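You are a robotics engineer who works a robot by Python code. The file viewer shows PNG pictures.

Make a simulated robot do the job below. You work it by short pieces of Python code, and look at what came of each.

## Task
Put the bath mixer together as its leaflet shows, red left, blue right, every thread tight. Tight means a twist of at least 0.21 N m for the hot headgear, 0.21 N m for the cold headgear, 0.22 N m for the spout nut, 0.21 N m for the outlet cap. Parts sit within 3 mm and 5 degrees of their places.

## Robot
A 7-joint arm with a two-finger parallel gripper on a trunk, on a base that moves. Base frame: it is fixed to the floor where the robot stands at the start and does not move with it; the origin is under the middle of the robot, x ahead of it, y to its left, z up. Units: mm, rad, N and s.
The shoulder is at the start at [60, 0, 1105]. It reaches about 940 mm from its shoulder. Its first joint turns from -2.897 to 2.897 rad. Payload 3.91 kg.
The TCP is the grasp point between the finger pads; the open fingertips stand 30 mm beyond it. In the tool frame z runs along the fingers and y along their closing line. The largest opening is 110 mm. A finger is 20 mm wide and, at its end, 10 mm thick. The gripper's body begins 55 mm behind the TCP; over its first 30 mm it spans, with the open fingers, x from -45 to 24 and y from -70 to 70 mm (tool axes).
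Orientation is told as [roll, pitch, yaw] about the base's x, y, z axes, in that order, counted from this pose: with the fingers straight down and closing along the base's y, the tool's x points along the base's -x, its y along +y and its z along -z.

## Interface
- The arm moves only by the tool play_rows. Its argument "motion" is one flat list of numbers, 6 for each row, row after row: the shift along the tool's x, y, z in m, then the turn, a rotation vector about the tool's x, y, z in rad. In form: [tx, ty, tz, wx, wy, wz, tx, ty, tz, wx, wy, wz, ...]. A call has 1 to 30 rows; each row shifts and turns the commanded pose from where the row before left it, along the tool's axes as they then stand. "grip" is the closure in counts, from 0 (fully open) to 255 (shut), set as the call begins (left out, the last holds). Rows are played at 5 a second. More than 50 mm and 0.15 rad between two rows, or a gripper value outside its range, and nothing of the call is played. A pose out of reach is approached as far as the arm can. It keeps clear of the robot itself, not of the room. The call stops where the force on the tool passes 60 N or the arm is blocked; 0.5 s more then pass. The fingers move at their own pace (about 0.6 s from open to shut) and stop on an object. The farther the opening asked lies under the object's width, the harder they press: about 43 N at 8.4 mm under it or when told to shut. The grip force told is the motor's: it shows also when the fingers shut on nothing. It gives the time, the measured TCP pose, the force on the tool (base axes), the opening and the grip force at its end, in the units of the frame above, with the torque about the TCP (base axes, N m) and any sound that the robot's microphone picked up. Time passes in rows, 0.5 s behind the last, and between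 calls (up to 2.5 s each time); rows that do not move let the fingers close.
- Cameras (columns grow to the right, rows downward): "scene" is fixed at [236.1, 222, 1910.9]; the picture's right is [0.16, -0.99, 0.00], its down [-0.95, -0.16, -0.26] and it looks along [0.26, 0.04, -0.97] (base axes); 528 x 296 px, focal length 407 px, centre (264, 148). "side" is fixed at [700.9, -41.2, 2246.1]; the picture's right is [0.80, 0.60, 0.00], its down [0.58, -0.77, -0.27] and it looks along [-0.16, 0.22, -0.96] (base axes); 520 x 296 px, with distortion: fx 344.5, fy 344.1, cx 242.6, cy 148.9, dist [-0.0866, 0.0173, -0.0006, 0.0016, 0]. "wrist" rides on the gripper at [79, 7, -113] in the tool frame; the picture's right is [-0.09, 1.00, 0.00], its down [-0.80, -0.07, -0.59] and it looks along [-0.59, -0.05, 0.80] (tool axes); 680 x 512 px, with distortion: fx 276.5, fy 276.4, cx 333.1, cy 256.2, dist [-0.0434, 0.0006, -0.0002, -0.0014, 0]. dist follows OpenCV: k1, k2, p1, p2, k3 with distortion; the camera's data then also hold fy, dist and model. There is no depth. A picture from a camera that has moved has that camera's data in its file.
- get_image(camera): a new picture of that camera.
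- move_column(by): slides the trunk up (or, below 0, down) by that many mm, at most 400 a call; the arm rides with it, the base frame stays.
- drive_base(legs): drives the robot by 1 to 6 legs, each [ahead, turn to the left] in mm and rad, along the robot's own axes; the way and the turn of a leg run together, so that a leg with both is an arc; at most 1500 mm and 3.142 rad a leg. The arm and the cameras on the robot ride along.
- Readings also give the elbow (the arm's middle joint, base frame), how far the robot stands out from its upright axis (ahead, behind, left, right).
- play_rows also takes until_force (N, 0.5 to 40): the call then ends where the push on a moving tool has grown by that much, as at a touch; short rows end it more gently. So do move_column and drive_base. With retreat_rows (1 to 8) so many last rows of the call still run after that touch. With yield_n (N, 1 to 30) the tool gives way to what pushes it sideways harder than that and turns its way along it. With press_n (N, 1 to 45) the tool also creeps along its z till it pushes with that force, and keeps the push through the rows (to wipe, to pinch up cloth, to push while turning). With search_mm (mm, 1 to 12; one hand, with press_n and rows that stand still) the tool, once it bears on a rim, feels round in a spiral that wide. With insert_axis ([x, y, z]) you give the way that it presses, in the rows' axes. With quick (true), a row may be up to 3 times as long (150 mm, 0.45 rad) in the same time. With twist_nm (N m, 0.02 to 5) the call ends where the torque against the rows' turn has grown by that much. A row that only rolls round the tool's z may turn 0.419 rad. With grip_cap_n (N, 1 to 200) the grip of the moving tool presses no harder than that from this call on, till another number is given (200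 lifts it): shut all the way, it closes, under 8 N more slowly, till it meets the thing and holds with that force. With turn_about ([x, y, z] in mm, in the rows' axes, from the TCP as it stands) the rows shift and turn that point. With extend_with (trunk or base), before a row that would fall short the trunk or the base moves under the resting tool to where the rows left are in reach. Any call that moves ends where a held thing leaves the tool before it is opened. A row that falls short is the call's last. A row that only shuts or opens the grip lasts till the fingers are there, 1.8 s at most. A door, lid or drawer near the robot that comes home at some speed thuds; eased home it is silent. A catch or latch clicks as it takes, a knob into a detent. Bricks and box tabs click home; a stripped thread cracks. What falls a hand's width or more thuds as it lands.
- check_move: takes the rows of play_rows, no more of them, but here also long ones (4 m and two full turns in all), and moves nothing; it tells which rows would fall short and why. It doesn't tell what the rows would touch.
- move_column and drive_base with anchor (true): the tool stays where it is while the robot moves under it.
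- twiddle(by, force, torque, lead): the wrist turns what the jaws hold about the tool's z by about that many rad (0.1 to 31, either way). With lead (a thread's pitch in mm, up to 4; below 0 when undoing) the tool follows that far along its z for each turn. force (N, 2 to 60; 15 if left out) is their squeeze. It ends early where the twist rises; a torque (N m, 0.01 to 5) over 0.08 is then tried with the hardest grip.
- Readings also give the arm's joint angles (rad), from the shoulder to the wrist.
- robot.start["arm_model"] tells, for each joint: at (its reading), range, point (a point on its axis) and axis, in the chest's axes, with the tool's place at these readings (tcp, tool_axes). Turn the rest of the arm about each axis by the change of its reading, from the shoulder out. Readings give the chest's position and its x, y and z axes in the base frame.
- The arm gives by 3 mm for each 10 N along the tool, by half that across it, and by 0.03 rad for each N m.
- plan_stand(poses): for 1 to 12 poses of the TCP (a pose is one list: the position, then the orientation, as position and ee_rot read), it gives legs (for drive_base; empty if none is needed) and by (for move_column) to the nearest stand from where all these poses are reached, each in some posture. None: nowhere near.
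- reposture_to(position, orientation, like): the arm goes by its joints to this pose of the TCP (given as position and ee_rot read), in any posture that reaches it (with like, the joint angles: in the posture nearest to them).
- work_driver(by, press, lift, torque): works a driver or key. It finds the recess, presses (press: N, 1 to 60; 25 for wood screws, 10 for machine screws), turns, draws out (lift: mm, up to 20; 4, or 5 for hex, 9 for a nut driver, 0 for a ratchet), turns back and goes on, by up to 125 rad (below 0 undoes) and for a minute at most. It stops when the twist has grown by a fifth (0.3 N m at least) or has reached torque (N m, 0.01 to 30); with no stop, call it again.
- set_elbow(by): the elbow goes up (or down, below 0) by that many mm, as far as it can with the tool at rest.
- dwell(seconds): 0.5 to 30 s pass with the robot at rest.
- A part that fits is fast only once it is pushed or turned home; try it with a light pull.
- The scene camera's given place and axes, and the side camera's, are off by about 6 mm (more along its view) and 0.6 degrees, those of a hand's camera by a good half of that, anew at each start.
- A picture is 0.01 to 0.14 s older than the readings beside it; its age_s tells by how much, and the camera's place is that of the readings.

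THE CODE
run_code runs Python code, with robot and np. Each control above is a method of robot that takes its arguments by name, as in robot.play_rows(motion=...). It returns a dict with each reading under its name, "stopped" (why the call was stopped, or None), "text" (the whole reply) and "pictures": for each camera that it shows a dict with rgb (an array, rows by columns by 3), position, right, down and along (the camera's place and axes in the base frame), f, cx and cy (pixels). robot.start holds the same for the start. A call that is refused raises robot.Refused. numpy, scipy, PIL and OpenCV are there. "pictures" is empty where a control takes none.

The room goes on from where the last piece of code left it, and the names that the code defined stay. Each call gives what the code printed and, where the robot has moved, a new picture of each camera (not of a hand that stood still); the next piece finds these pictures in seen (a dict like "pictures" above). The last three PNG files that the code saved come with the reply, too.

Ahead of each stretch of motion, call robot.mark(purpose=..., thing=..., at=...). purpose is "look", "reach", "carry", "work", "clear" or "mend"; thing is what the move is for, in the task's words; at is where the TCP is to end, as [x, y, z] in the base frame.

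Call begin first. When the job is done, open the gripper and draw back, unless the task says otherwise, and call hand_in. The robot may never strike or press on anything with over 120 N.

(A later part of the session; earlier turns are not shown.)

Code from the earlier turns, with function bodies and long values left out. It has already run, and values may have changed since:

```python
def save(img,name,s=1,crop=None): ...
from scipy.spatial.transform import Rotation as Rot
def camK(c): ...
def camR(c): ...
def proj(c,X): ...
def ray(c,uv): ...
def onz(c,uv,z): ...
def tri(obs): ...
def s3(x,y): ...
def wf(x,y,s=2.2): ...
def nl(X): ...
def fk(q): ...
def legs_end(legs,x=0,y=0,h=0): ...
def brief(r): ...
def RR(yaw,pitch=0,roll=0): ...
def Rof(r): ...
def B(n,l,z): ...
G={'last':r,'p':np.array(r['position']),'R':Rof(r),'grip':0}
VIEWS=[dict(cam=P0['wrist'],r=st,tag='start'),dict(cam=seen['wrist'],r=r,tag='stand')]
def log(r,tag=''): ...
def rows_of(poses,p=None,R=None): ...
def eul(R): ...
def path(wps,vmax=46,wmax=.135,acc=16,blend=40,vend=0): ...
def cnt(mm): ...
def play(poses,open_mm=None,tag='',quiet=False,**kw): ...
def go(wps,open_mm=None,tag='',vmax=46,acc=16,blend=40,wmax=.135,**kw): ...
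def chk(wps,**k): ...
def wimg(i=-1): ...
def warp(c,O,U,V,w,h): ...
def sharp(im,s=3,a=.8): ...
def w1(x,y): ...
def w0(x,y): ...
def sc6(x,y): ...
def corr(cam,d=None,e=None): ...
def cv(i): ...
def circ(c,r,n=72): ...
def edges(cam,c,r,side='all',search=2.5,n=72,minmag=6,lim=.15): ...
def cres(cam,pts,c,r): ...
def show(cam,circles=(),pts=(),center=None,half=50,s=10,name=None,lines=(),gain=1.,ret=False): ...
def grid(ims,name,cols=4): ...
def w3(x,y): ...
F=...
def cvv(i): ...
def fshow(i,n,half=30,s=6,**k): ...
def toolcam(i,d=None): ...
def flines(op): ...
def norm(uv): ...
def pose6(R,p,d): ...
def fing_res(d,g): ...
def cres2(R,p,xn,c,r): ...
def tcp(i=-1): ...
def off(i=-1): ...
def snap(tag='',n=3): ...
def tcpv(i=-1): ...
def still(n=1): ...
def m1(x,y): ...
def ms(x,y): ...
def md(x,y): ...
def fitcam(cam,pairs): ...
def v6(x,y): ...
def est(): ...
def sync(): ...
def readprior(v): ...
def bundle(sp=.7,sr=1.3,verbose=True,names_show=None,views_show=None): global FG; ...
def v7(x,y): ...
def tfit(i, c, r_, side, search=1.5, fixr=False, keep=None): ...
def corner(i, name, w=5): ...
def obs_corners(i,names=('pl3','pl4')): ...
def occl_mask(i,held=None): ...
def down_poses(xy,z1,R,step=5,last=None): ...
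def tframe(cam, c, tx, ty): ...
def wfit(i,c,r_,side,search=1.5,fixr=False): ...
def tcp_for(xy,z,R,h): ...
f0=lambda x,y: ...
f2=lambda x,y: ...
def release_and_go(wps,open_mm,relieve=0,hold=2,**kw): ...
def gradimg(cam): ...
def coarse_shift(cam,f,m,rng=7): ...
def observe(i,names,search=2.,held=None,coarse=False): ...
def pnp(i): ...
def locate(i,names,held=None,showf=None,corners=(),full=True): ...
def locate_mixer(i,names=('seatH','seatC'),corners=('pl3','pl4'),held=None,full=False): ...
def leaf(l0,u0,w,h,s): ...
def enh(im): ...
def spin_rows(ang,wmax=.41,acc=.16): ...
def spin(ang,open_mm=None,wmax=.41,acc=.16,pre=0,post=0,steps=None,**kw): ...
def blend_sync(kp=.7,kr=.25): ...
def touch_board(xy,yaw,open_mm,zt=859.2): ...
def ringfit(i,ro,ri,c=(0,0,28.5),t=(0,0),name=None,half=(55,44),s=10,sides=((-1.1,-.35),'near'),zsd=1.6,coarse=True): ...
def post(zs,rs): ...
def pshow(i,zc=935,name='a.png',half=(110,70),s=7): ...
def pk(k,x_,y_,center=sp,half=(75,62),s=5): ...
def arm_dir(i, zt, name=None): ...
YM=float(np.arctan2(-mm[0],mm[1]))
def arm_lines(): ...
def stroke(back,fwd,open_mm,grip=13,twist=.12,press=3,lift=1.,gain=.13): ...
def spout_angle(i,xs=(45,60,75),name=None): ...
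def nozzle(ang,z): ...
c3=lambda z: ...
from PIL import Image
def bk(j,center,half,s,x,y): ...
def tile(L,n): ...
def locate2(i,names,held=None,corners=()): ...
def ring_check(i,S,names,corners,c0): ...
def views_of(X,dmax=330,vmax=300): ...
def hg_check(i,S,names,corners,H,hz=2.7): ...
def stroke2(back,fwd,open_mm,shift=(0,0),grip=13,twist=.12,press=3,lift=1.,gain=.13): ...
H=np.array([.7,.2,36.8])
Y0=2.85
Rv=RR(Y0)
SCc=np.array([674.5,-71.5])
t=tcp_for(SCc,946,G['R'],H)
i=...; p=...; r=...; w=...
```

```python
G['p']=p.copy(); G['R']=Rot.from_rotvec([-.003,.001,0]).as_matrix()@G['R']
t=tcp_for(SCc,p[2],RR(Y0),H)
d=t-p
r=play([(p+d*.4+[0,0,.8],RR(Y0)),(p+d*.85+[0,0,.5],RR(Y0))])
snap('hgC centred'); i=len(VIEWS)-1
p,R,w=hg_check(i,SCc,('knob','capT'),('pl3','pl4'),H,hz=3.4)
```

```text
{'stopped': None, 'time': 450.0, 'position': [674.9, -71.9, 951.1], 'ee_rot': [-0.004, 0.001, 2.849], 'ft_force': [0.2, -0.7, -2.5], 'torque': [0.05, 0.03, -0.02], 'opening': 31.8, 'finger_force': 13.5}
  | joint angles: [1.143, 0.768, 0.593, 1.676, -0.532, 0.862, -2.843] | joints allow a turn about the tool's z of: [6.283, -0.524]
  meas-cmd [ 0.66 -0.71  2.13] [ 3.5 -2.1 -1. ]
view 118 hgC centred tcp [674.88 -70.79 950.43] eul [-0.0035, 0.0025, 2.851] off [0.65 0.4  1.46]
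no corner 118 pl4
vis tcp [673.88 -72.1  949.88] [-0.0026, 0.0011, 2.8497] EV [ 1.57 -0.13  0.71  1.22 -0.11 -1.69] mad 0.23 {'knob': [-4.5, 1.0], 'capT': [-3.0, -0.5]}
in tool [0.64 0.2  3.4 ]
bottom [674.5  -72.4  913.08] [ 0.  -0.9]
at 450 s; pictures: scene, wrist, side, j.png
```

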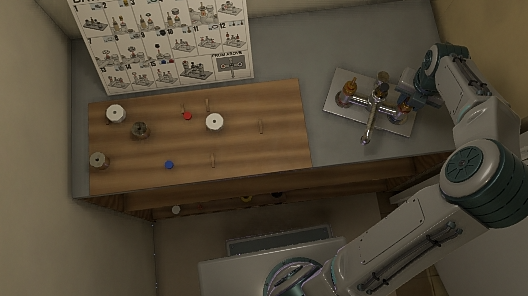

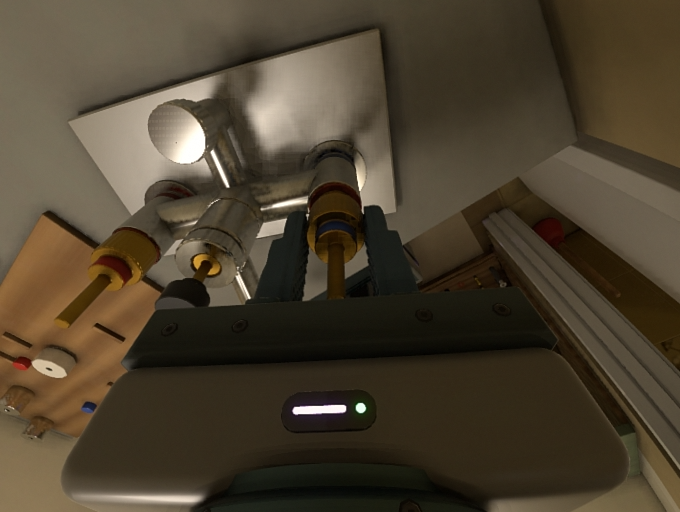

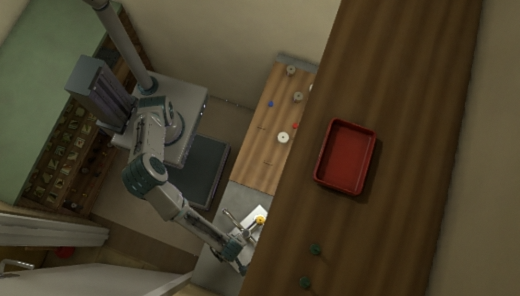

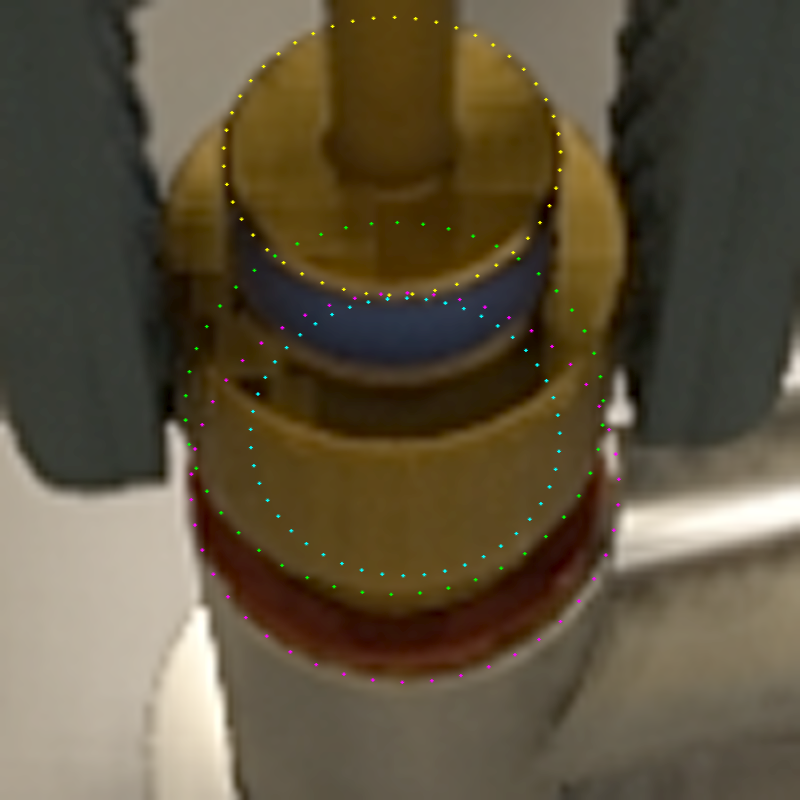

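```python
print(G['last']['elbow'],nl(np.array(G['last']['elbow'])),G['last']['stands out'])
P0=G['p']+[0,.6,0]
r=play([(P0-[0,0,d_],G['R']) for d_ in (1,2.5,4,5.4,6.8,8.2,9.6,11,12.4)],until_force=4)
G['p'][2]=r['position'][2]-.5
snap('hgC down'); i=len(VIEWS)-1
p,R,w=hg_check(i,SCc,('knob','capT'),('pl3','pl4'),H,hz=3.4)
print(G['last']['elbow'],nl(np.array(G['last']['elbow'])),G['last']['stands out'])
```

```text
[387.6, -54.1, 1358.2] [ 354.7 -165.3 1358.2] [549.0, 257.0, 258.0, 439.0]
{'stopped': "stopped in row 4: the force on the tool changed by as much as was asked; the commanded pose now lies on the row's line, as far along as the tool got", 'time': 451.4, 'position': [674.0, -71.3, 949.1], 'ee_rot': [-0.004, 0.003, 2.849], 'ft_force': [-0.3, 0.5, -2.6], 'torque': [-0.01, -0.01, 0.02], 'opening': 31.8, 'finger_force': 12.8}
  | joint angles: [1.141, 0.768, 0.59, 1.679, -0.534, 0.857, -2.84] | joints allow a turn about the tool's z of: [6.283, -0.524] | stopped in row 4: the force on the tool changed by as much as was asked; the commanded pose now lies on the row's line, as far along as the tool got
  meas-cmd [-0.24 -0.71 12.53] [ 3. -4. -1.]
view 119 hgC down tcp [673.19 -71.41 947.09] eul [-0.0029, 0.003, 2.8486] off [-1.05 -0.82 -1.51]
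no corner 119 pl4
vis tcp [673.41 -70.71 947.64] [-0.0035, 0.0024, 2.8479] EV [-0.61  0.27 -0.42  0.68  0.88 -0.27] mad 0.2 {'knob': [0.0, 0.0], 'capT': [1.0, -0.5]}
in tool [0.65 0.2  3.4 ]
bottom [674.09 -70.99 910.84] [-0.41  0.51]
[387.7, -54.0, 1356.6] [ 354.9 -165.2 1356.6] [549.0, 257.0, 258.0, 437.0]
at 451 s; pictures: scene, wrist, side, j.png
```

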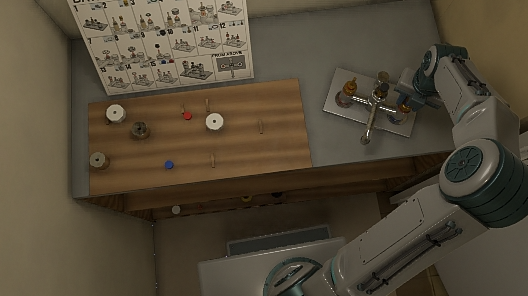

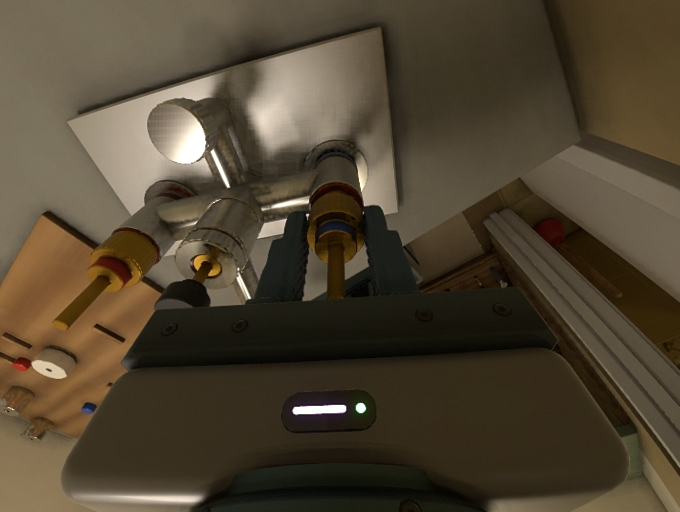

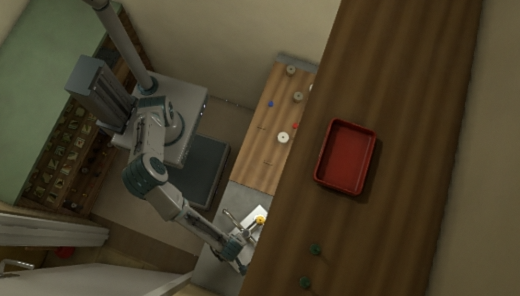

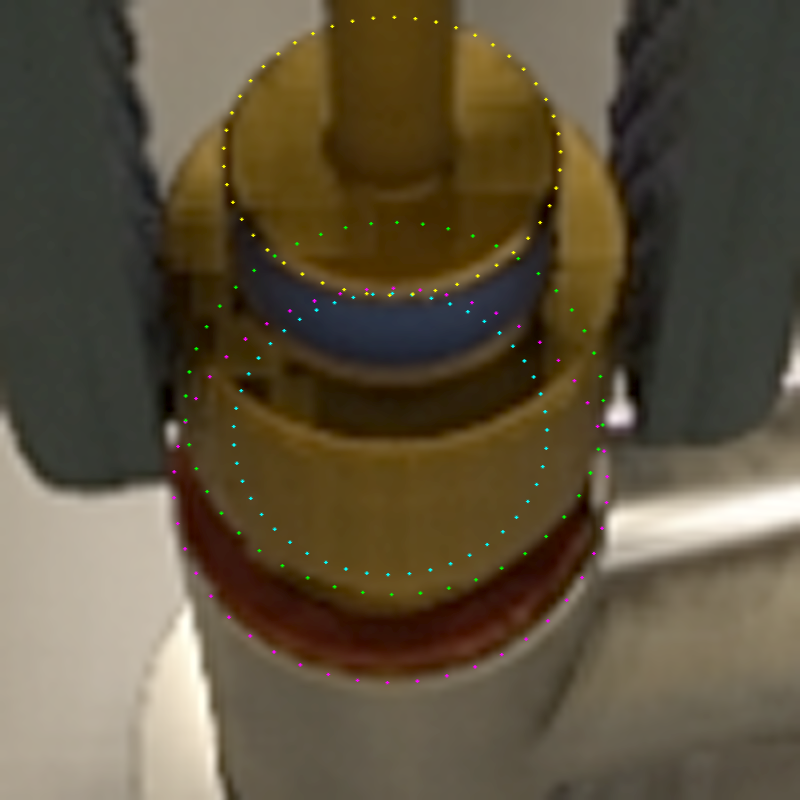

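```python
F['jC']=dict(c=np.array([675.2,-71.9,920.3]),r=[3.],sides=['all'])
for s_ in (2.5,1.3):
    for j in (88,93,94,99,100,101,105,106,107,108,109,110,111,112): observe(j,['jC'],s_)
    bundle(verbose=False)
print(F['jC'],F['seatC']['c'])
Image.fromarray(tile([fshow(j,'jC',half=25,s=7,gain=1.5) for j in (88,94,99,101,105,107,110,112)],4)).save('/tmp/k.png')
```

```text
{'c': array([675.14, -71.87, 920.71]), 'r': [np.float64(2.965681221679265)], 'sides': ['all'], 'sd': array([0.09, 0.12, 0.34])} [674.52 -71.36 906.97]
at 451 s; pictures: k.png
```

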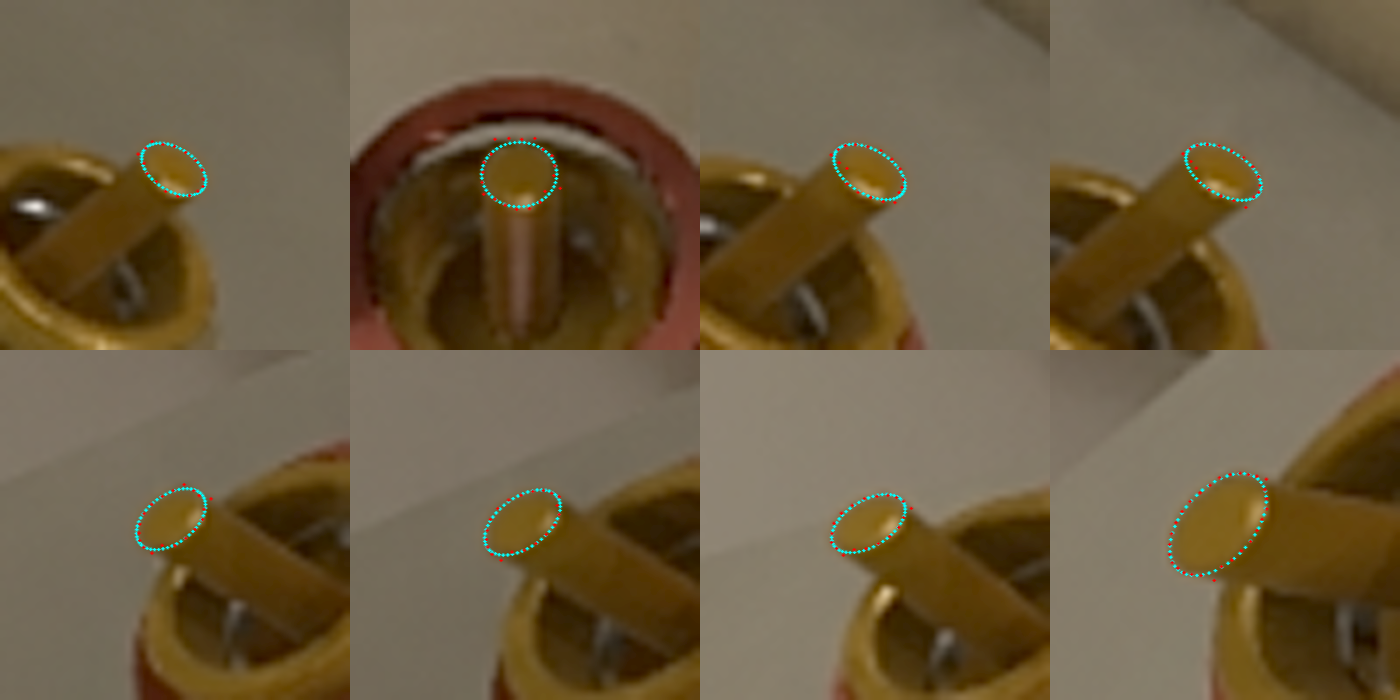

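```python
JC=F['jC']['c'][:2]
G['p']=np.r_[G['p'][:2],p[2]]
d=np.r_[.9*(JC-w[:2]),0]
P0=G['p']+d
r=play([(G['p']+d*.5+[0,0,.8],G['R']),(P0+[0,0,.8],G['R'])]+[(P0-[0,0,d_],G['R']) for d_ in (.3,1.6,2.9,4.2,5.5,6.8,8.1,9.4)],until_force=4)
G['p'][2]=r['position'][2]-.5
snap('hgC down2'); i=len(VIEWS)-1
p,R,w=hg_check(i,SCc,('knob','capT'),('pl3',),H,hz=3.4)
```

```text
{'stopped': "stopped in row 7: the force on the tool changed by as much as was asked; the commanded pose now lies on the row's line, as far along as the tool got", 'time': 453.3, 'position': [674.5, -71.9, 944.6], 'ee_rot': [-0.002, 0.003, 2.849], 'ft_force': [-0.4, 0.3, -2.5], 'torque': [-0.05, 0.02, -0.05], 'opening': 31.8, 'finger_force': 12.8}
  | joint angles: [1.138, 0.777, 0.586, 1.679, -0.538, 0.85, -2.836] | joints allow a turn about the tool's z of: [6.283, -0.524] | stopped in row 7: the force on the tool changed by as much as was asked; the commanded pose now lies on the row's line, as far along as the tool got
  meas-cmd [-0.68 -0.52  6.36] [ 1.1 -3.4 -1. ]
view 120 hgC down2 tcp [673.03 -70.32 944.17] eul [-0.0038, 0.002, 2.8478] off [-2.14  1.06  0.07]
vis tcp [673.89 -71.09 943.71] [-0.003, 0.0022, 2.8475] EV [ 0.33 -1.1  -0.27 -0.33 -0.47 -0.64] mad 0.2 {'knob': [0.0, 0.0], 'capT': [-0.5, 1.0]}
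in tool [0.96 0.26 3.4 ]
bottom [674.84 -71.54 906.91] [ 0.34 -0.04]
at 453 s; pictures: scene, wrist, side, j.png
```

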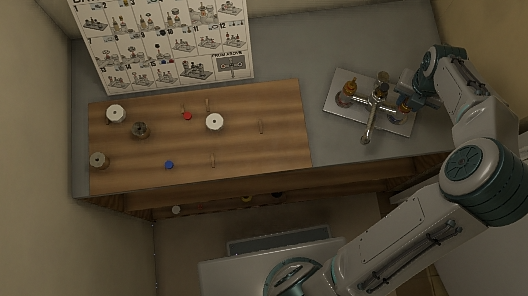

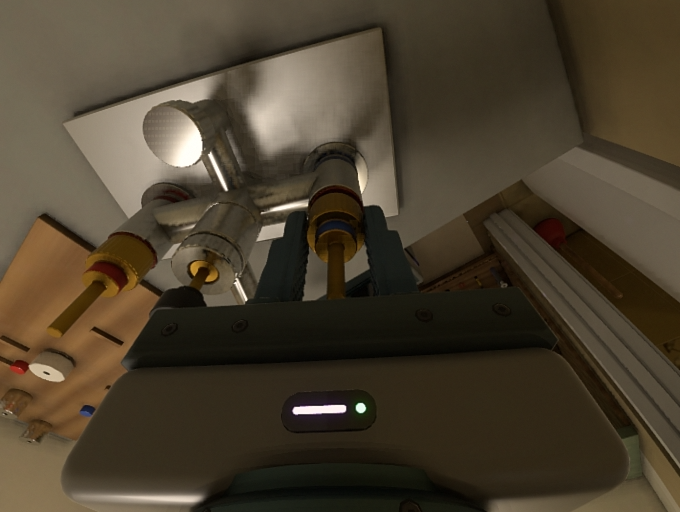

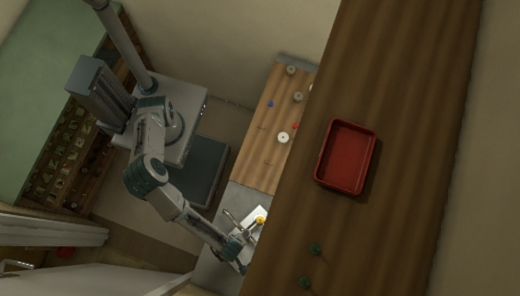

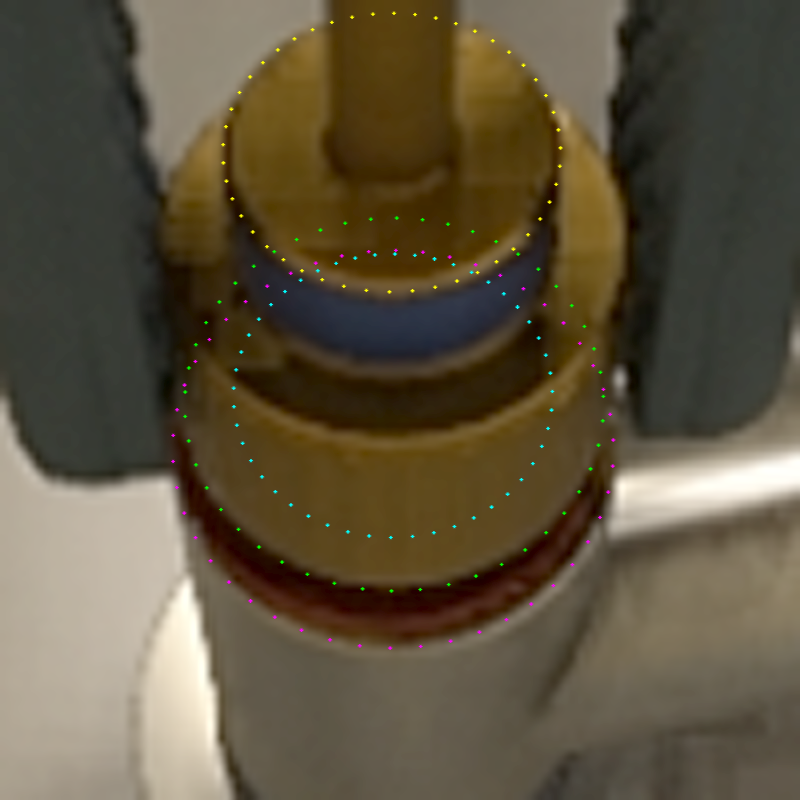

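```python
robot.mark(purpose='work',thing='cold headgear (screw on)',at=[float(SCc[0]),float(SCc[1]),937.])
r=spin(6.2,press_n=4,twist_nm=.15,turn_about=[.7,.2,0.])
snap('hgC s1'); i=len(VIEWS)-1
p,R,w=hg_check(i,SCc,('knob','capT'),('pl3','pl4'),H,hz=3.4)
```

```text
{'stopped': None, 'time': 457.5, 'position': [674.8, -71.9, 942.6], 'ee_rot': [-0.004, 0.003, 2.935], 'ft_force': [0.2, 0.2, 2.6], 'torque': [-0.04, 0.01, 0.01], 'opening': 31.7, 'finger_force': 13.3}
  | joint angles: [0.152, 0.894, -0.866, 1.677, 0.813, 0.969, 2.358] | joints allow a turn about the tool's z of: [0.873, -6.283]
view 121 hgC s1 tcp [673.53 -70.81 942.12] eul [-0.0058, 0.0016, 2.9329] off [-1.64  0.57 -1.98]
no corner 121 pl4
vis tcp [673.68 -71.32 942.38] [-0.0056, 0.0014, 2.9329] EV [ 0.42 -0.1  -0.39  0.14 -0.16 -0.21] mad 0.25 {'knob': [0.0, 1.0], 'capT': [-0.5, -0.5]}
in tool [0.93 0.14 3.4 ]
bottom [674.66 -71.46 905.58] [0.16 0.04]
at 457 s; pictures: scene, wrist, side, j.png
```

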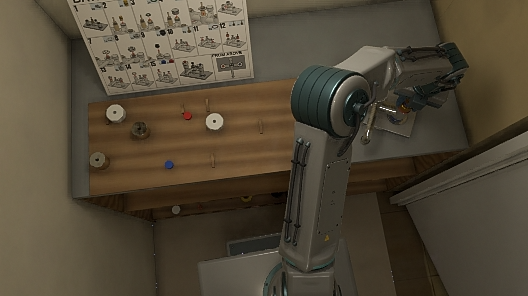

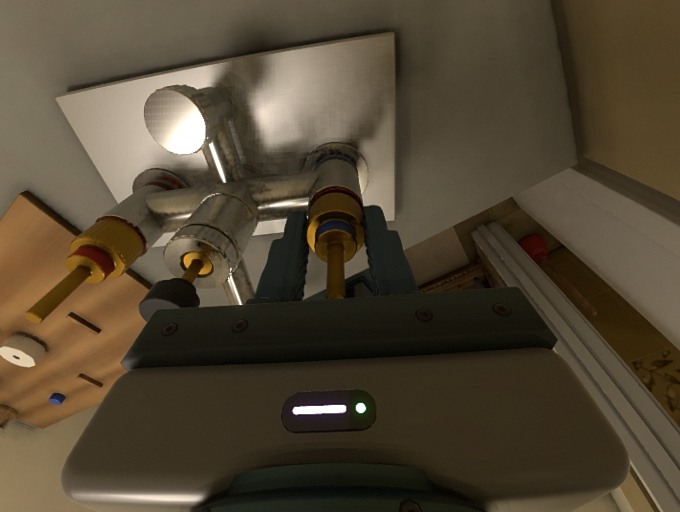

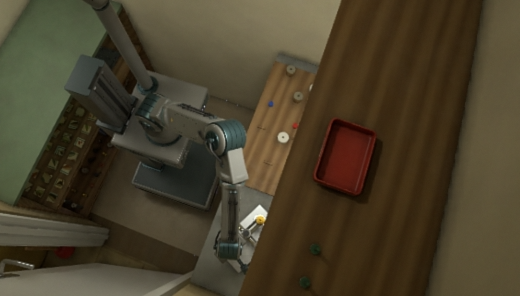

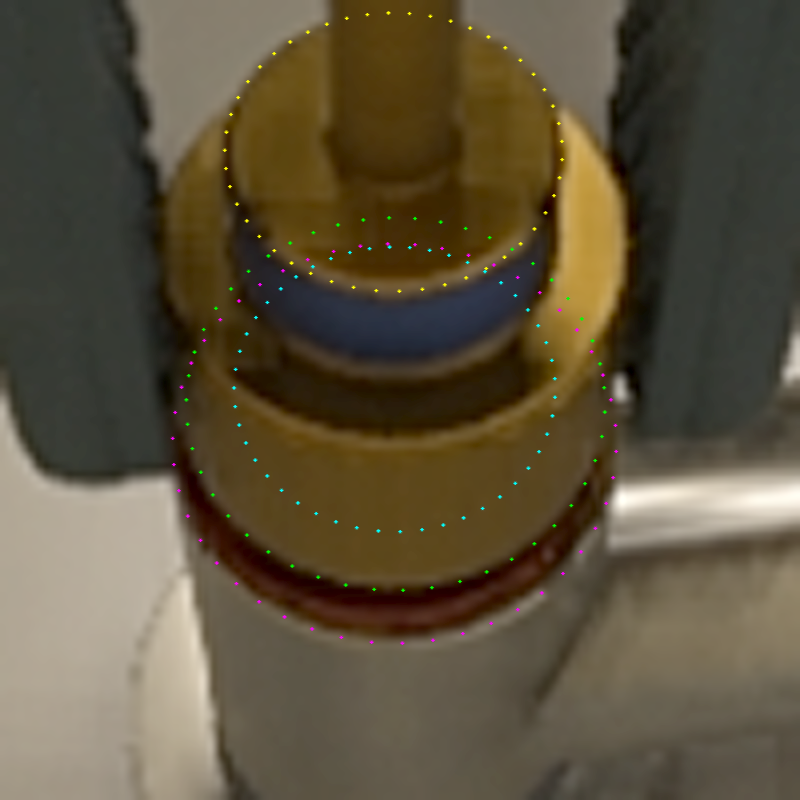

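```python
r=stroke2(6.1,6.1,41,shift=(.6,-.1),lift=1.4)
for k in range(2):
    if not r['stopped']: r=stroke2(6.1,6.1,41,lift=1.2)
snap('hgC s4'); i=len(VIEWS)-1
p,R,w=hg_check(i,SCc,('knob','capT'),('pl3','pl4'),H,hz=3.4)
```

```text
grip 32.3 13.1 [-0.5, 0.9, 0.3] [0.04, 0.0, -0.05] [676.7, -73.2, 941.6] [-0.005, 0.0, 2.752]
{'stopped': None, 'time': 466.8, 'position': [675.7, -72.5, 940.0], 'ee_rot': [-0.004, 0.004, 2.934], 'ft_force': [-1.9, 0.3, 2.7], 'torque': [-0.04, 0.02, -0.01], 'opening': 31.0, 'finger_force': 12.9}
  | joint angles: [0.159, 0.897, -0.855, 1.67, 0.81, 0.962, 2.363] | joints allow a turn about the tool's z of: [0.873, -6.283]
grip 32.1 12.5 [1.5, 0.4, 0.2] [-0.03, 0.03, -0.02] [677.0, -71.2, 941.3] [0.002, -0.001, 2.748]
{'stopped': None, 'time': 476.1, 'position': [675.0, -72.0, 939.3], 'ee_rot': [-0.002, 0.001, 2.928], 'ft_force': [-2.3, 2.2, 3.2], 'torque': [0.09, -0.01, 0.03], 'opening': 32.2, 'finger_force': 12.9}
  | joint angles: [0.161, 0.897, -0.852, 1.672, 0.805, 0.96, 2.372] | joints allow a turn about the tool's z of: [0.873, -6.283]
grip 32.2 11.8 [0.3, 1.0, 0.3] [-0.09, 0.0, 0.0] [674.5, -72.6, 941.0] [-0.002, 0.004, 2.747]
{'stopped': None, 'time': 485.6, 'position': [673.4, -71.8, 937.6], 'ee_rot': [-0.005, -0.005, 2.931], 'ft_force': [-2.1, 2.9, 0.2], 'torque': [-0.09, 0.11, 0.07], 'opening': 31.2, 'finger_force': 12.9}
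  | joint angles: [0.164, 0.899, -0.846, 1.672, 0.803, 0.96, 2.368] | joints allow a turn about the tool's z of: [0.873, -6.283]
view 122 hgC s4 tcp [672.64 -70.66 936.96] eul [-0.0052, -0.0053, 2.9296] off [-2.54  0.72 -7.14]
no corner 122 pl4
vis tcp [673.95 -71.53 937.25] [-0.0059, -0.0042, 2.9299] EV [ 0.52 -0.89 -1.13 -1.05  0.5   0.68] mad 0.32 {'knob': [0.0, 0.0], 'capT': [1.0, 2.5]}
in tool [-0.12  0.08  3.4 ]
bottom [673.71 -71.34 900.45] [-0.79  0.16]
at 486 s; pictures: scene, wrist, side, j.png
```

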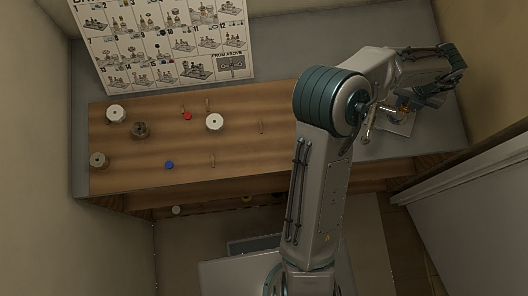

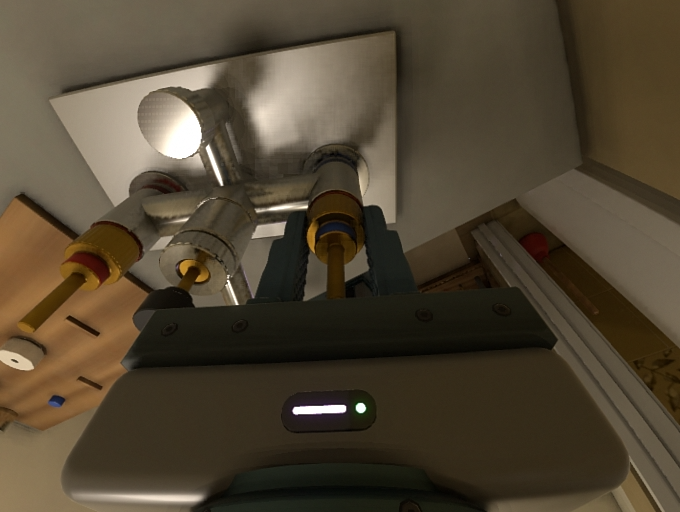

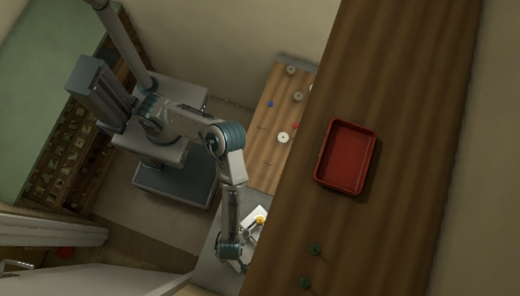

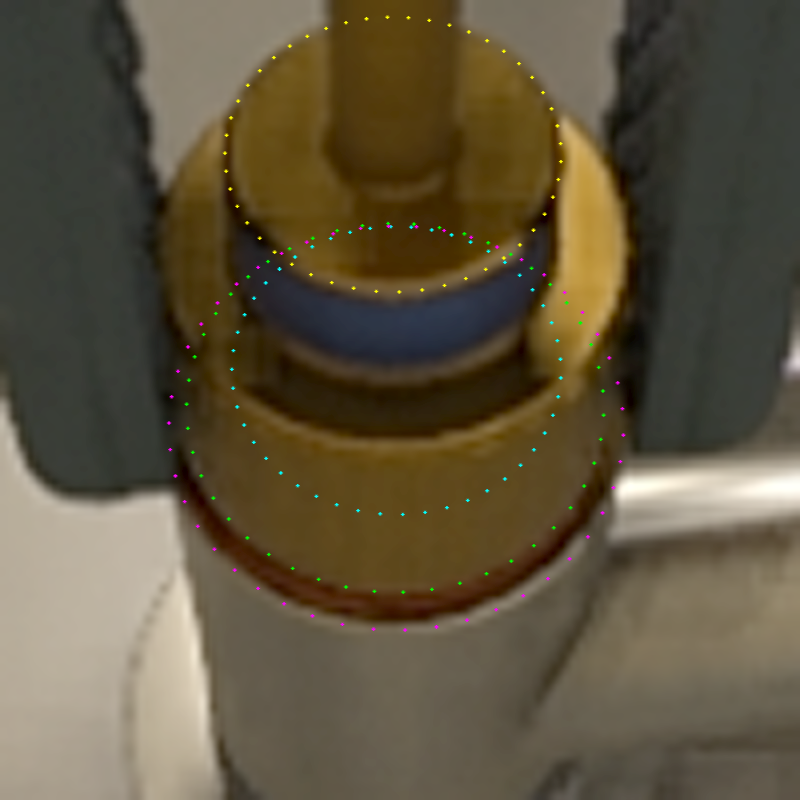

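```python
G['p']=p.copy()+[.3,0,-.5]
r=spin(0,steps=[0.,.08,.08,.08]+[.06]*9,twist_nm=.36,grip=255,grip_cap_n=25)
print(r['text'])
```

```text
{'stopped': None, 'time': 490.9, 'position': [673.4, -71.7, 937.5], 'ee_rot': [-0.006, 0.001, 2.165], 'ft_force': [-0.7, 1.4, 1.5], 'torque': [-0.02, 0.01, 0.3], 'opening': 31.2, 'finger_force': 25.2}
  | joint angles: [0.045, 1.033, -1.08, 1.677, 1.025, 1.098, 3.002] | joints allow a turn about the tool's z of: [0.0, -6.283]
time: 490.9
position: [673.4, -71.7, 937.5]
ee_rot: [-0.006, 0.001, 2.165]
ft_force: [-0.7, 1.4, 1.5]
torque: [-0.02, 0.01, 0.3]
opening: 31.2
finger_force: 25.2
joint angles: [0.045, 1.033, -1.08, 1.677, 1.025, 1.098, 3.002]
elbow: [504.5, 198.6, 1286.5]
joints allow a turn about the tool's z of: [0.0, -6.283]
trunk travel left (down, up): [-551.0, 59.0]
robot x, y, heading: [118.6, 114.5, 0.332]
stands out: [526.0, 257.0, 258.0, 464.0]
chest position: [115.9, 118.1, 1105.8]
chest axes: [[0.945, 0.3271, 0.0001], [-0.3271, 0.945, -0.0003], [-0.0001, 0.0002, 1.0]]
at 491 s; pictures: scene, wrist, side
```

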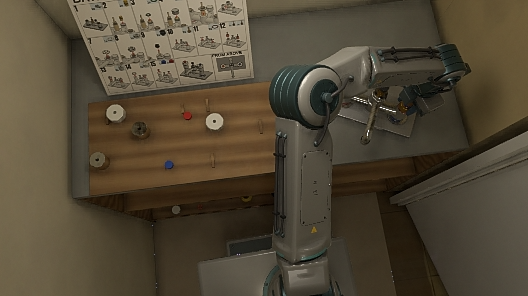

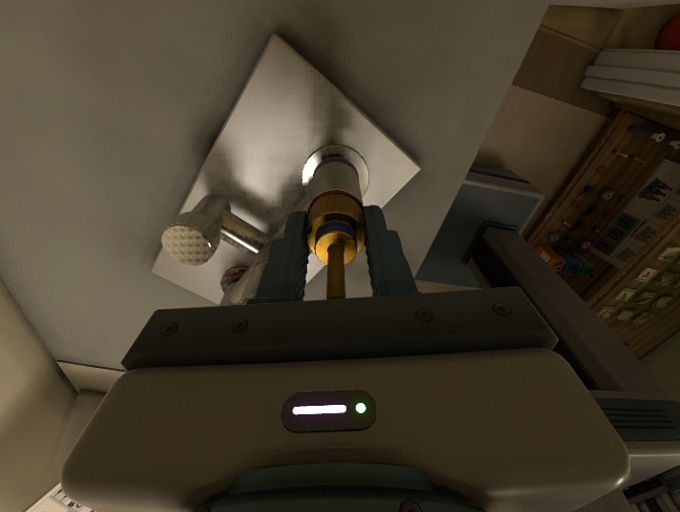

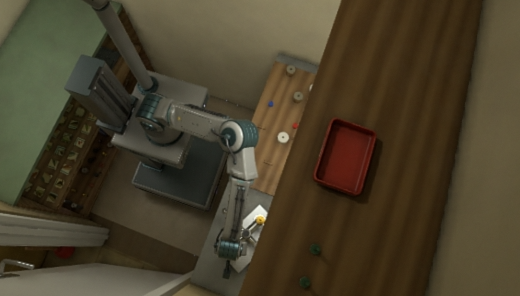

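```python
r=robot.dwell(seconds=.5); log(r); print(r['torque'],r['ft_force'],r['ee_rot'],r.get('heard'))
A0=[411,695,865.]
print(views_of(A0))
L=[show(cvv(j),center=A0,half=70,s=3,gain=1.3) for j in (3,12,45,75,76,85)]
Image.fromarray(tile(L,3)).save('/tmp/j.png')
```

```text
[0.02, 0.13, 0.16] [0.2, 0.7, 3.1] [-0.004, 0.0, 2.161] None
[3, 4, 5, 12, 13, 14, 15, 45, 46, 47, 75, 76, 85, 86, 87]
at 491 s; pictures: scene, wrist, side, j.png
```

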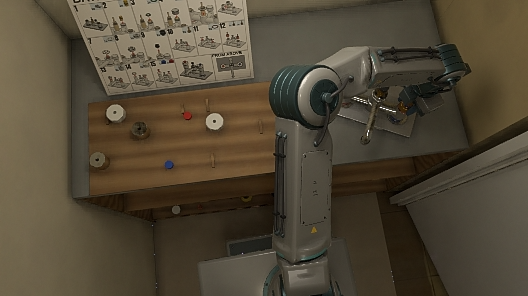

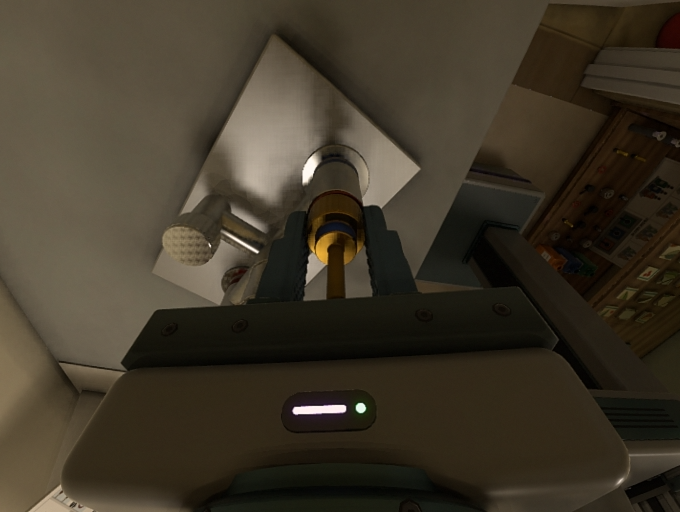

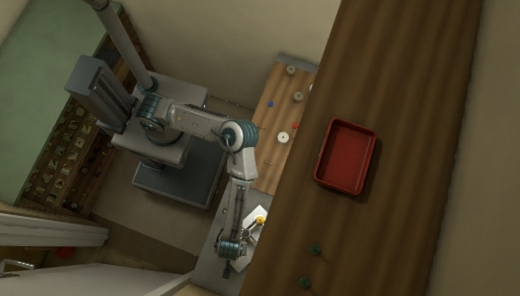

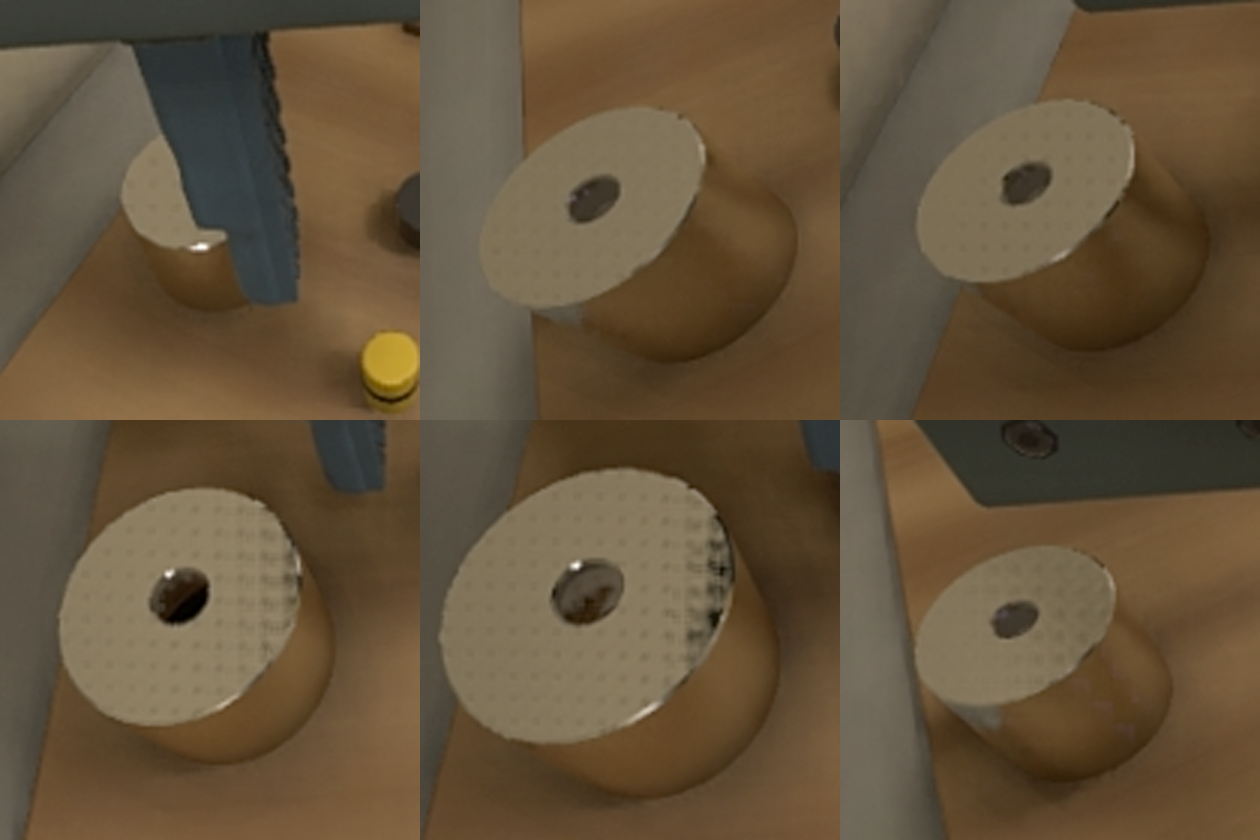

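```python
robot.mark(purpose='work',thing='cold headgear (tighten)',at=[float(SCc[0]),float(SCc[1]),937.])
r=spin(0,open_mm=40,steps=[-.01,-.12,-.25,-.25,-.12])
r=robot.play_rows(motion=[0.]*6,grip=255,grip_cap_n=25); log(r); brief(r)
r=spin(0,steps=[.05]*10,twist_nm=.38)
snap('hgC tight'); i=len(VIEWS)-1
p,R,w=hg_check(i,SCc,('knob','capT'),('pl3',),H,hz=3.4)
F['shroudA']=dict(c=tri([(cvv(j),bk(j,A0,70,3,*q)) for j,q in {12:(594-420,199),45:(1026-840,183),75:(180,596-420),76:(587-420,592-420),85:(1014-840,619-420)}.items()])[0],r=[20.15,5.],sides=['far','all'])
for j in (12,13,45,46,75,76,85,86): observe(j,['shroudA'],1.5)
bundle(verbose=False); print(F['shroudA'],F['shroudB'])
```

```text
{'stopped': None, 'time': 492.8, 'position': [674.3, -74.2, 937.9], 'ee_rot': [-0.002, -0.002, 2.905], 'ft_force': [-0.4, 1.1, -0.5], 'torque': [0.0, -0.02, -0.03], 'opening': 40.0, 'finger_force': 0.0}
  | joint angles: [0.103, 0.963, -0.965, 1.672, 0.913, 1.023, 2.323] | joints allow a turn about the tool's z of: [0.873, -6.283]
{'stopped': None, 'time': 493.5, 'position': [674.9, -71.8, 936.0], 'ee_rot': [-0.004, -0.002, 2.903], 'ft_force': [-0.7, 2.9, 0.3], 'torque': [0.0, 0.02, 0.14], 'opening': 32.0, 'finger_force': 25.6}
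  | mean force: [-0.02, 1.87, 0.27] | joint angles: [0.103, 0.963, -0.963, 1.672, 0.915, 1.025, 2.327] | joints allow a turn about the tool's z of: [0.873, -6.283]
{'stopped': None, 'time': 496.7, 'position': [676.5, -72.6, 936.1], 'ee_rot': [-0.002, 0.001, 2.412], 'ft_force': [-0.2, -2.5, 0.3], 'torque': [0.01, 0.0, 0.28], 'opening': 32.2, 'finger_force': 26.7}
  | joint angles: [0.065, 1.011, -1.04, 1.672, 0.986, 1.07, 2.78] | joints allow a turn about the tool's z of: [0.349, -6.283]
view 123 hgC tight tcp [676.13 -72.56 934.57] eul [-0.0005, 0.0004, 2.4102] off [ 1.88 -1.02 -2.17]
no corner 123 pl3
vis tcp [675.61 -71.82 935.52] [-0.0012, -0.0, 2.4111] EV [-0.13  1.21 -0.24  0.52  0.01  1.1 ] mad 0.2 {'knob': [0.0, 0.0], 'capT': [-0.5, -2.0]}
in tool [-2.17  0.02  3.4 ]
bottom [674.01 -70.35 898.72] [-0.49  1.15]
{'c': array([414.62, 702.11, 865.48]), 'r': [np.float64(20.189391203203037), np.float64(4.875723817660902)], 'sides': ['far', 'all'], 'sd': array([0.2 , 0.24, 0.33])} {'c': array([515.07, 613.78, 866.09]), 'r': [np.float64(19.99248769113401), np.float64(5.031234271123681)], 'sides': ['far', 'all'], 'sd': array([0.17, 0.15, 0.31])}
at 497 s; pictures: scene, wrist, side, j.png
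```

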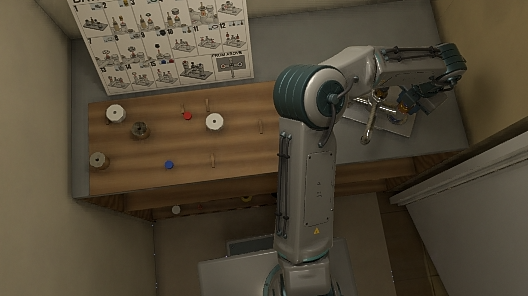

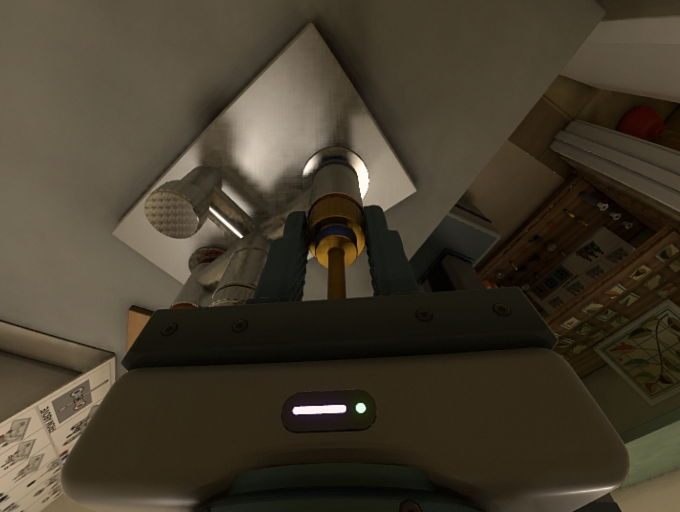

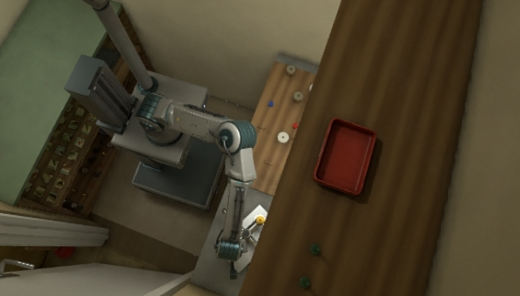

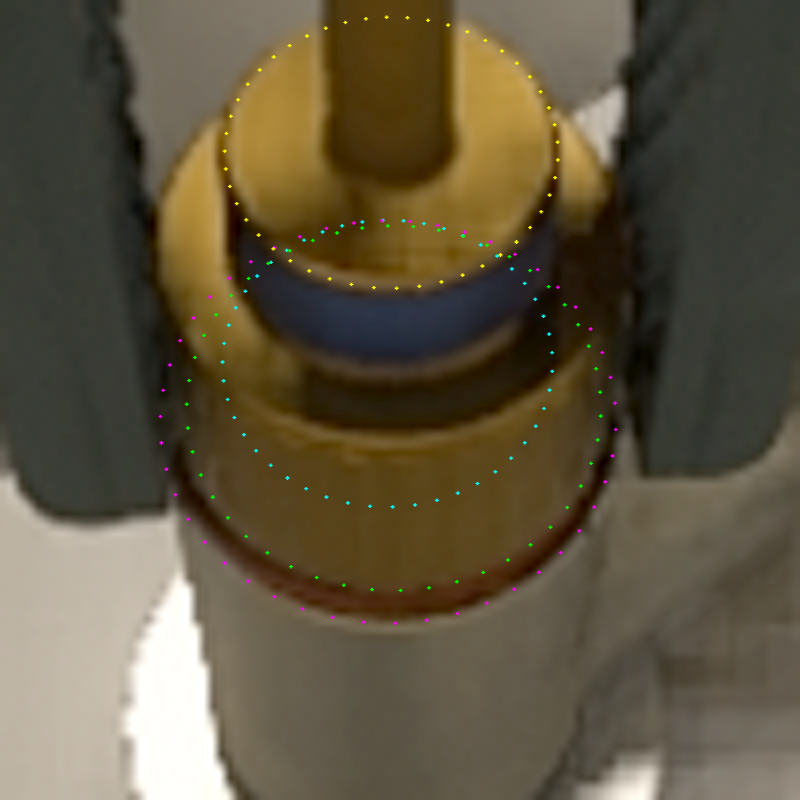

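```python
G['p']=p.copy(); G['R']=RR(2.402)
J=F['shroudB']['c'].copy()
robot.mark(purpose='reach',thing='first chrome shroud',at=[float(J[0]),float(J[1]),876.])
P0=G['p'].copy(); Y=YM+2*np.pi
Rold=G['R'].copy(); G['R']=RR(2.412)
ps=path([(np.r_[P0[:2],1030],3.1),(np.r_[650,40,1030],None),(np.r_[J[:2],985],Y-.2),(np.r_[J[:2],902],Y)],blend=16,wmax=.145)
G['R']=Rold
ps=[(P0,RR(2.412)),(P0,RR(2.412))]+ps
print(len(ps),[tuple(q[0].round()) for q in ps[5:12]])
r=play(ps,open_mm=56)
snap('shB hover'); i=len(VIEWS)-1
p,R=locate(i,['shroudB','shroudA','red'],showf=['shroudB'])
fshow(i,'shroudB',half=60,s=7,gain=1.4,name='/tmp/j.png');
```

```text
31 [(np.float64(676.0), np.float64(-72.0), np.float64(990.0)), (np.float64(676.0), np.float64(-72.0), np.float64(1009.0)), (np.float64(675.0), np.float64(-67.0), np.float64(1027.0)), (np.float64(668.0), np.float64(-39.0), np.float64(1030.0)), (np.float64(660.0), np.float64(-4.0), np.float64(1030.0)), (np.float64(652.0), np.float64(31.0), np.float64(1030.0)), (np.float64(644.0), np.float64(66.0), np.float64(1028.0))]
{'stopped': None, 'time': 503.8, 'position': [513.7, 610.2, 905.8], 'ee_rot': [0.002, 0.003, -0.162], 'ft_force': [-0.1, 0.2, 0.5], 'torque': [0.01, 0.01, -0.02], 'opening': 56.1, 'finger_force': 0.1}
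  | joint angles: [-0.784, 0.857, -0.26, 1.515, 0.276, 0.805, 0.915] | joints allow a turn about the tool's z of: [2.618, -4.712]
  meas-cmd [-1.37 -3.58  3.8 ] [2.5 2.6 4.5]
view 124 shB hover tcp [513.41 611.25 903.43] eul [0.0017, 0.0007, -0.1636] off [-1.66 -2.53  1.43]
vis tcp [513.68 610.56 904.81] [0.0016, 0.0011, -0.1632] EV [-0.62  1.22 -0.85 -0.39 -0.12  0.4 ] mad 0.2 {'shroudB': [0.5, -0.5], 'red': [0.0, 0.0]}
  shroudB [515.07 613.8  866.09] [19.98  5.02] +- [0.16 0.15 0.31] in tool [-0.89  3.36 38.73]
at 504 s; pictures: scene, wrist, side, j.png
```

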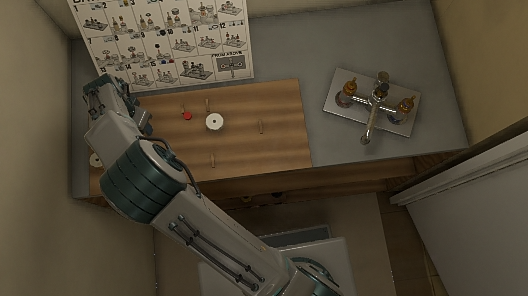

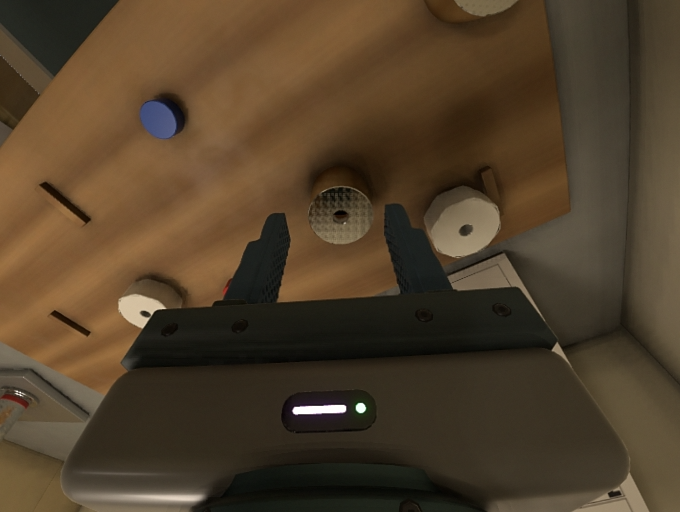

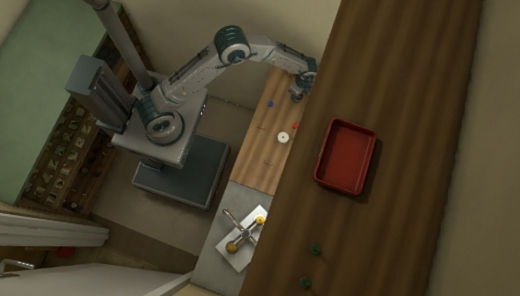

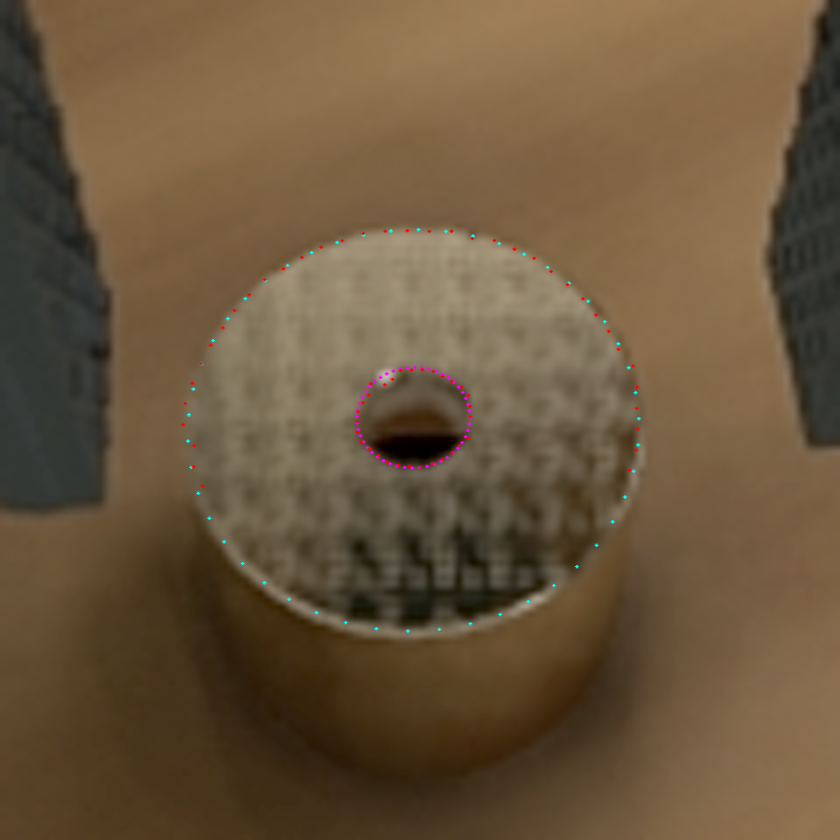

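```python
G['p']=G['p']+.75*(p-G['p'])
J=F['shroudB']['c'].copy()
r=go([(np.r_[J[:2],892],YM),(np.r_[J[:2],875.5],YM)],open_mm=50,blend=5)
snap('shB grasp'); i=len(VIEWS)-1
p,R=locate2(i,['shroudB','blue'])
d=R.T@(J-p); hz=d[2]
if np.linalg.norm(d[:2])<1.8:
    r=robot.play_rows(motion=[0.]*6,grip=255,grip_cap_n=15); log(r); brief(r)
    snap('shB shut'); i=len(VIEWS)-1
c1,r1,p1=tfit(i,[d[0],0,hz],5.,'all',search=2.,fixr=True); c2,r2,p2=tfit(i,[d[0],0,hz],20.05,'far',search=2.,fixr=True); print(c1,c2)
show(toolcam(i),[(c1,r1),(c2,r2),(c1+[0,0,36.7],20.05)],[p1,p2],center=c1,half=70,s=7,gain=1.5,name='/tmp/j.png');
print(G['last']['elbow'],nl(np.array(G['last']['elbow'])),G['last']['stands out'])
```

```text
{'stopped': None, 'time': 504.8, 'position': [514.7, 614.9, 874.6], 'ee_rot': [0.002, 0.003, -0.162], 'ft_force': [-0.1, -0.6, -0.1], 'torque': [0.05, -0.01, 0.02], 'opening': 50.3, 'finger_force': 0.0}
  | joint angles: [-0.775, 0.916, -0.246, 1.497, 0.288, 0.761, 0.909] | joints allow a turn about the tool's z of: [2.618, -4.712]
  meas-cmd [-0.37  1.1  -0.9 ] [2.5 2.6 4.5]
view 125 shB grasp tcp [514.13 613.65 873.94] eul [0.0018, 0.0006, -0.1637] off [-0.95 -0.15 -1.56]
vis tcp [514.62 613.51 874.09] [0.0025, 0.0009, -0.1643] mad 0.25 in tool [-0.41  0.34  8.01]
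{'stopped': None, 'time': 505.8, 'position': [514.8, 615.2, 875.1], 'ee_rot': [0.002, 0.003, -0.162], 'ft_force': [0.5, 0.3, -0.4], 'torque': [0.02, 0.02, 0.02], 'opening': 40.2, 'finger_force': 13.1}
  | mean force: [0.28, -0.15, 0.43] | joint angles: [-0.775, 0.916, -0.248, 1.496, 0.286, 0.764, 0.911] | joints allow a turn about the tool's z of: [2.618, -4.712]
view 126 shB shut tcp [514.1  614.05 874.45] eul [0.001, 0.0006, -0.1639] off [-0.97  0.25 -1.05]
[0.29 0.23 8.01] [-0.05  0.25  8.01]
[326.4, 422.5, 1308.8] [ 435.9  308.3 1308.8] [597.0, 257.0, 405.0, 258.0]
at 506 s; pictures: scene, wrist, side, j.png
```

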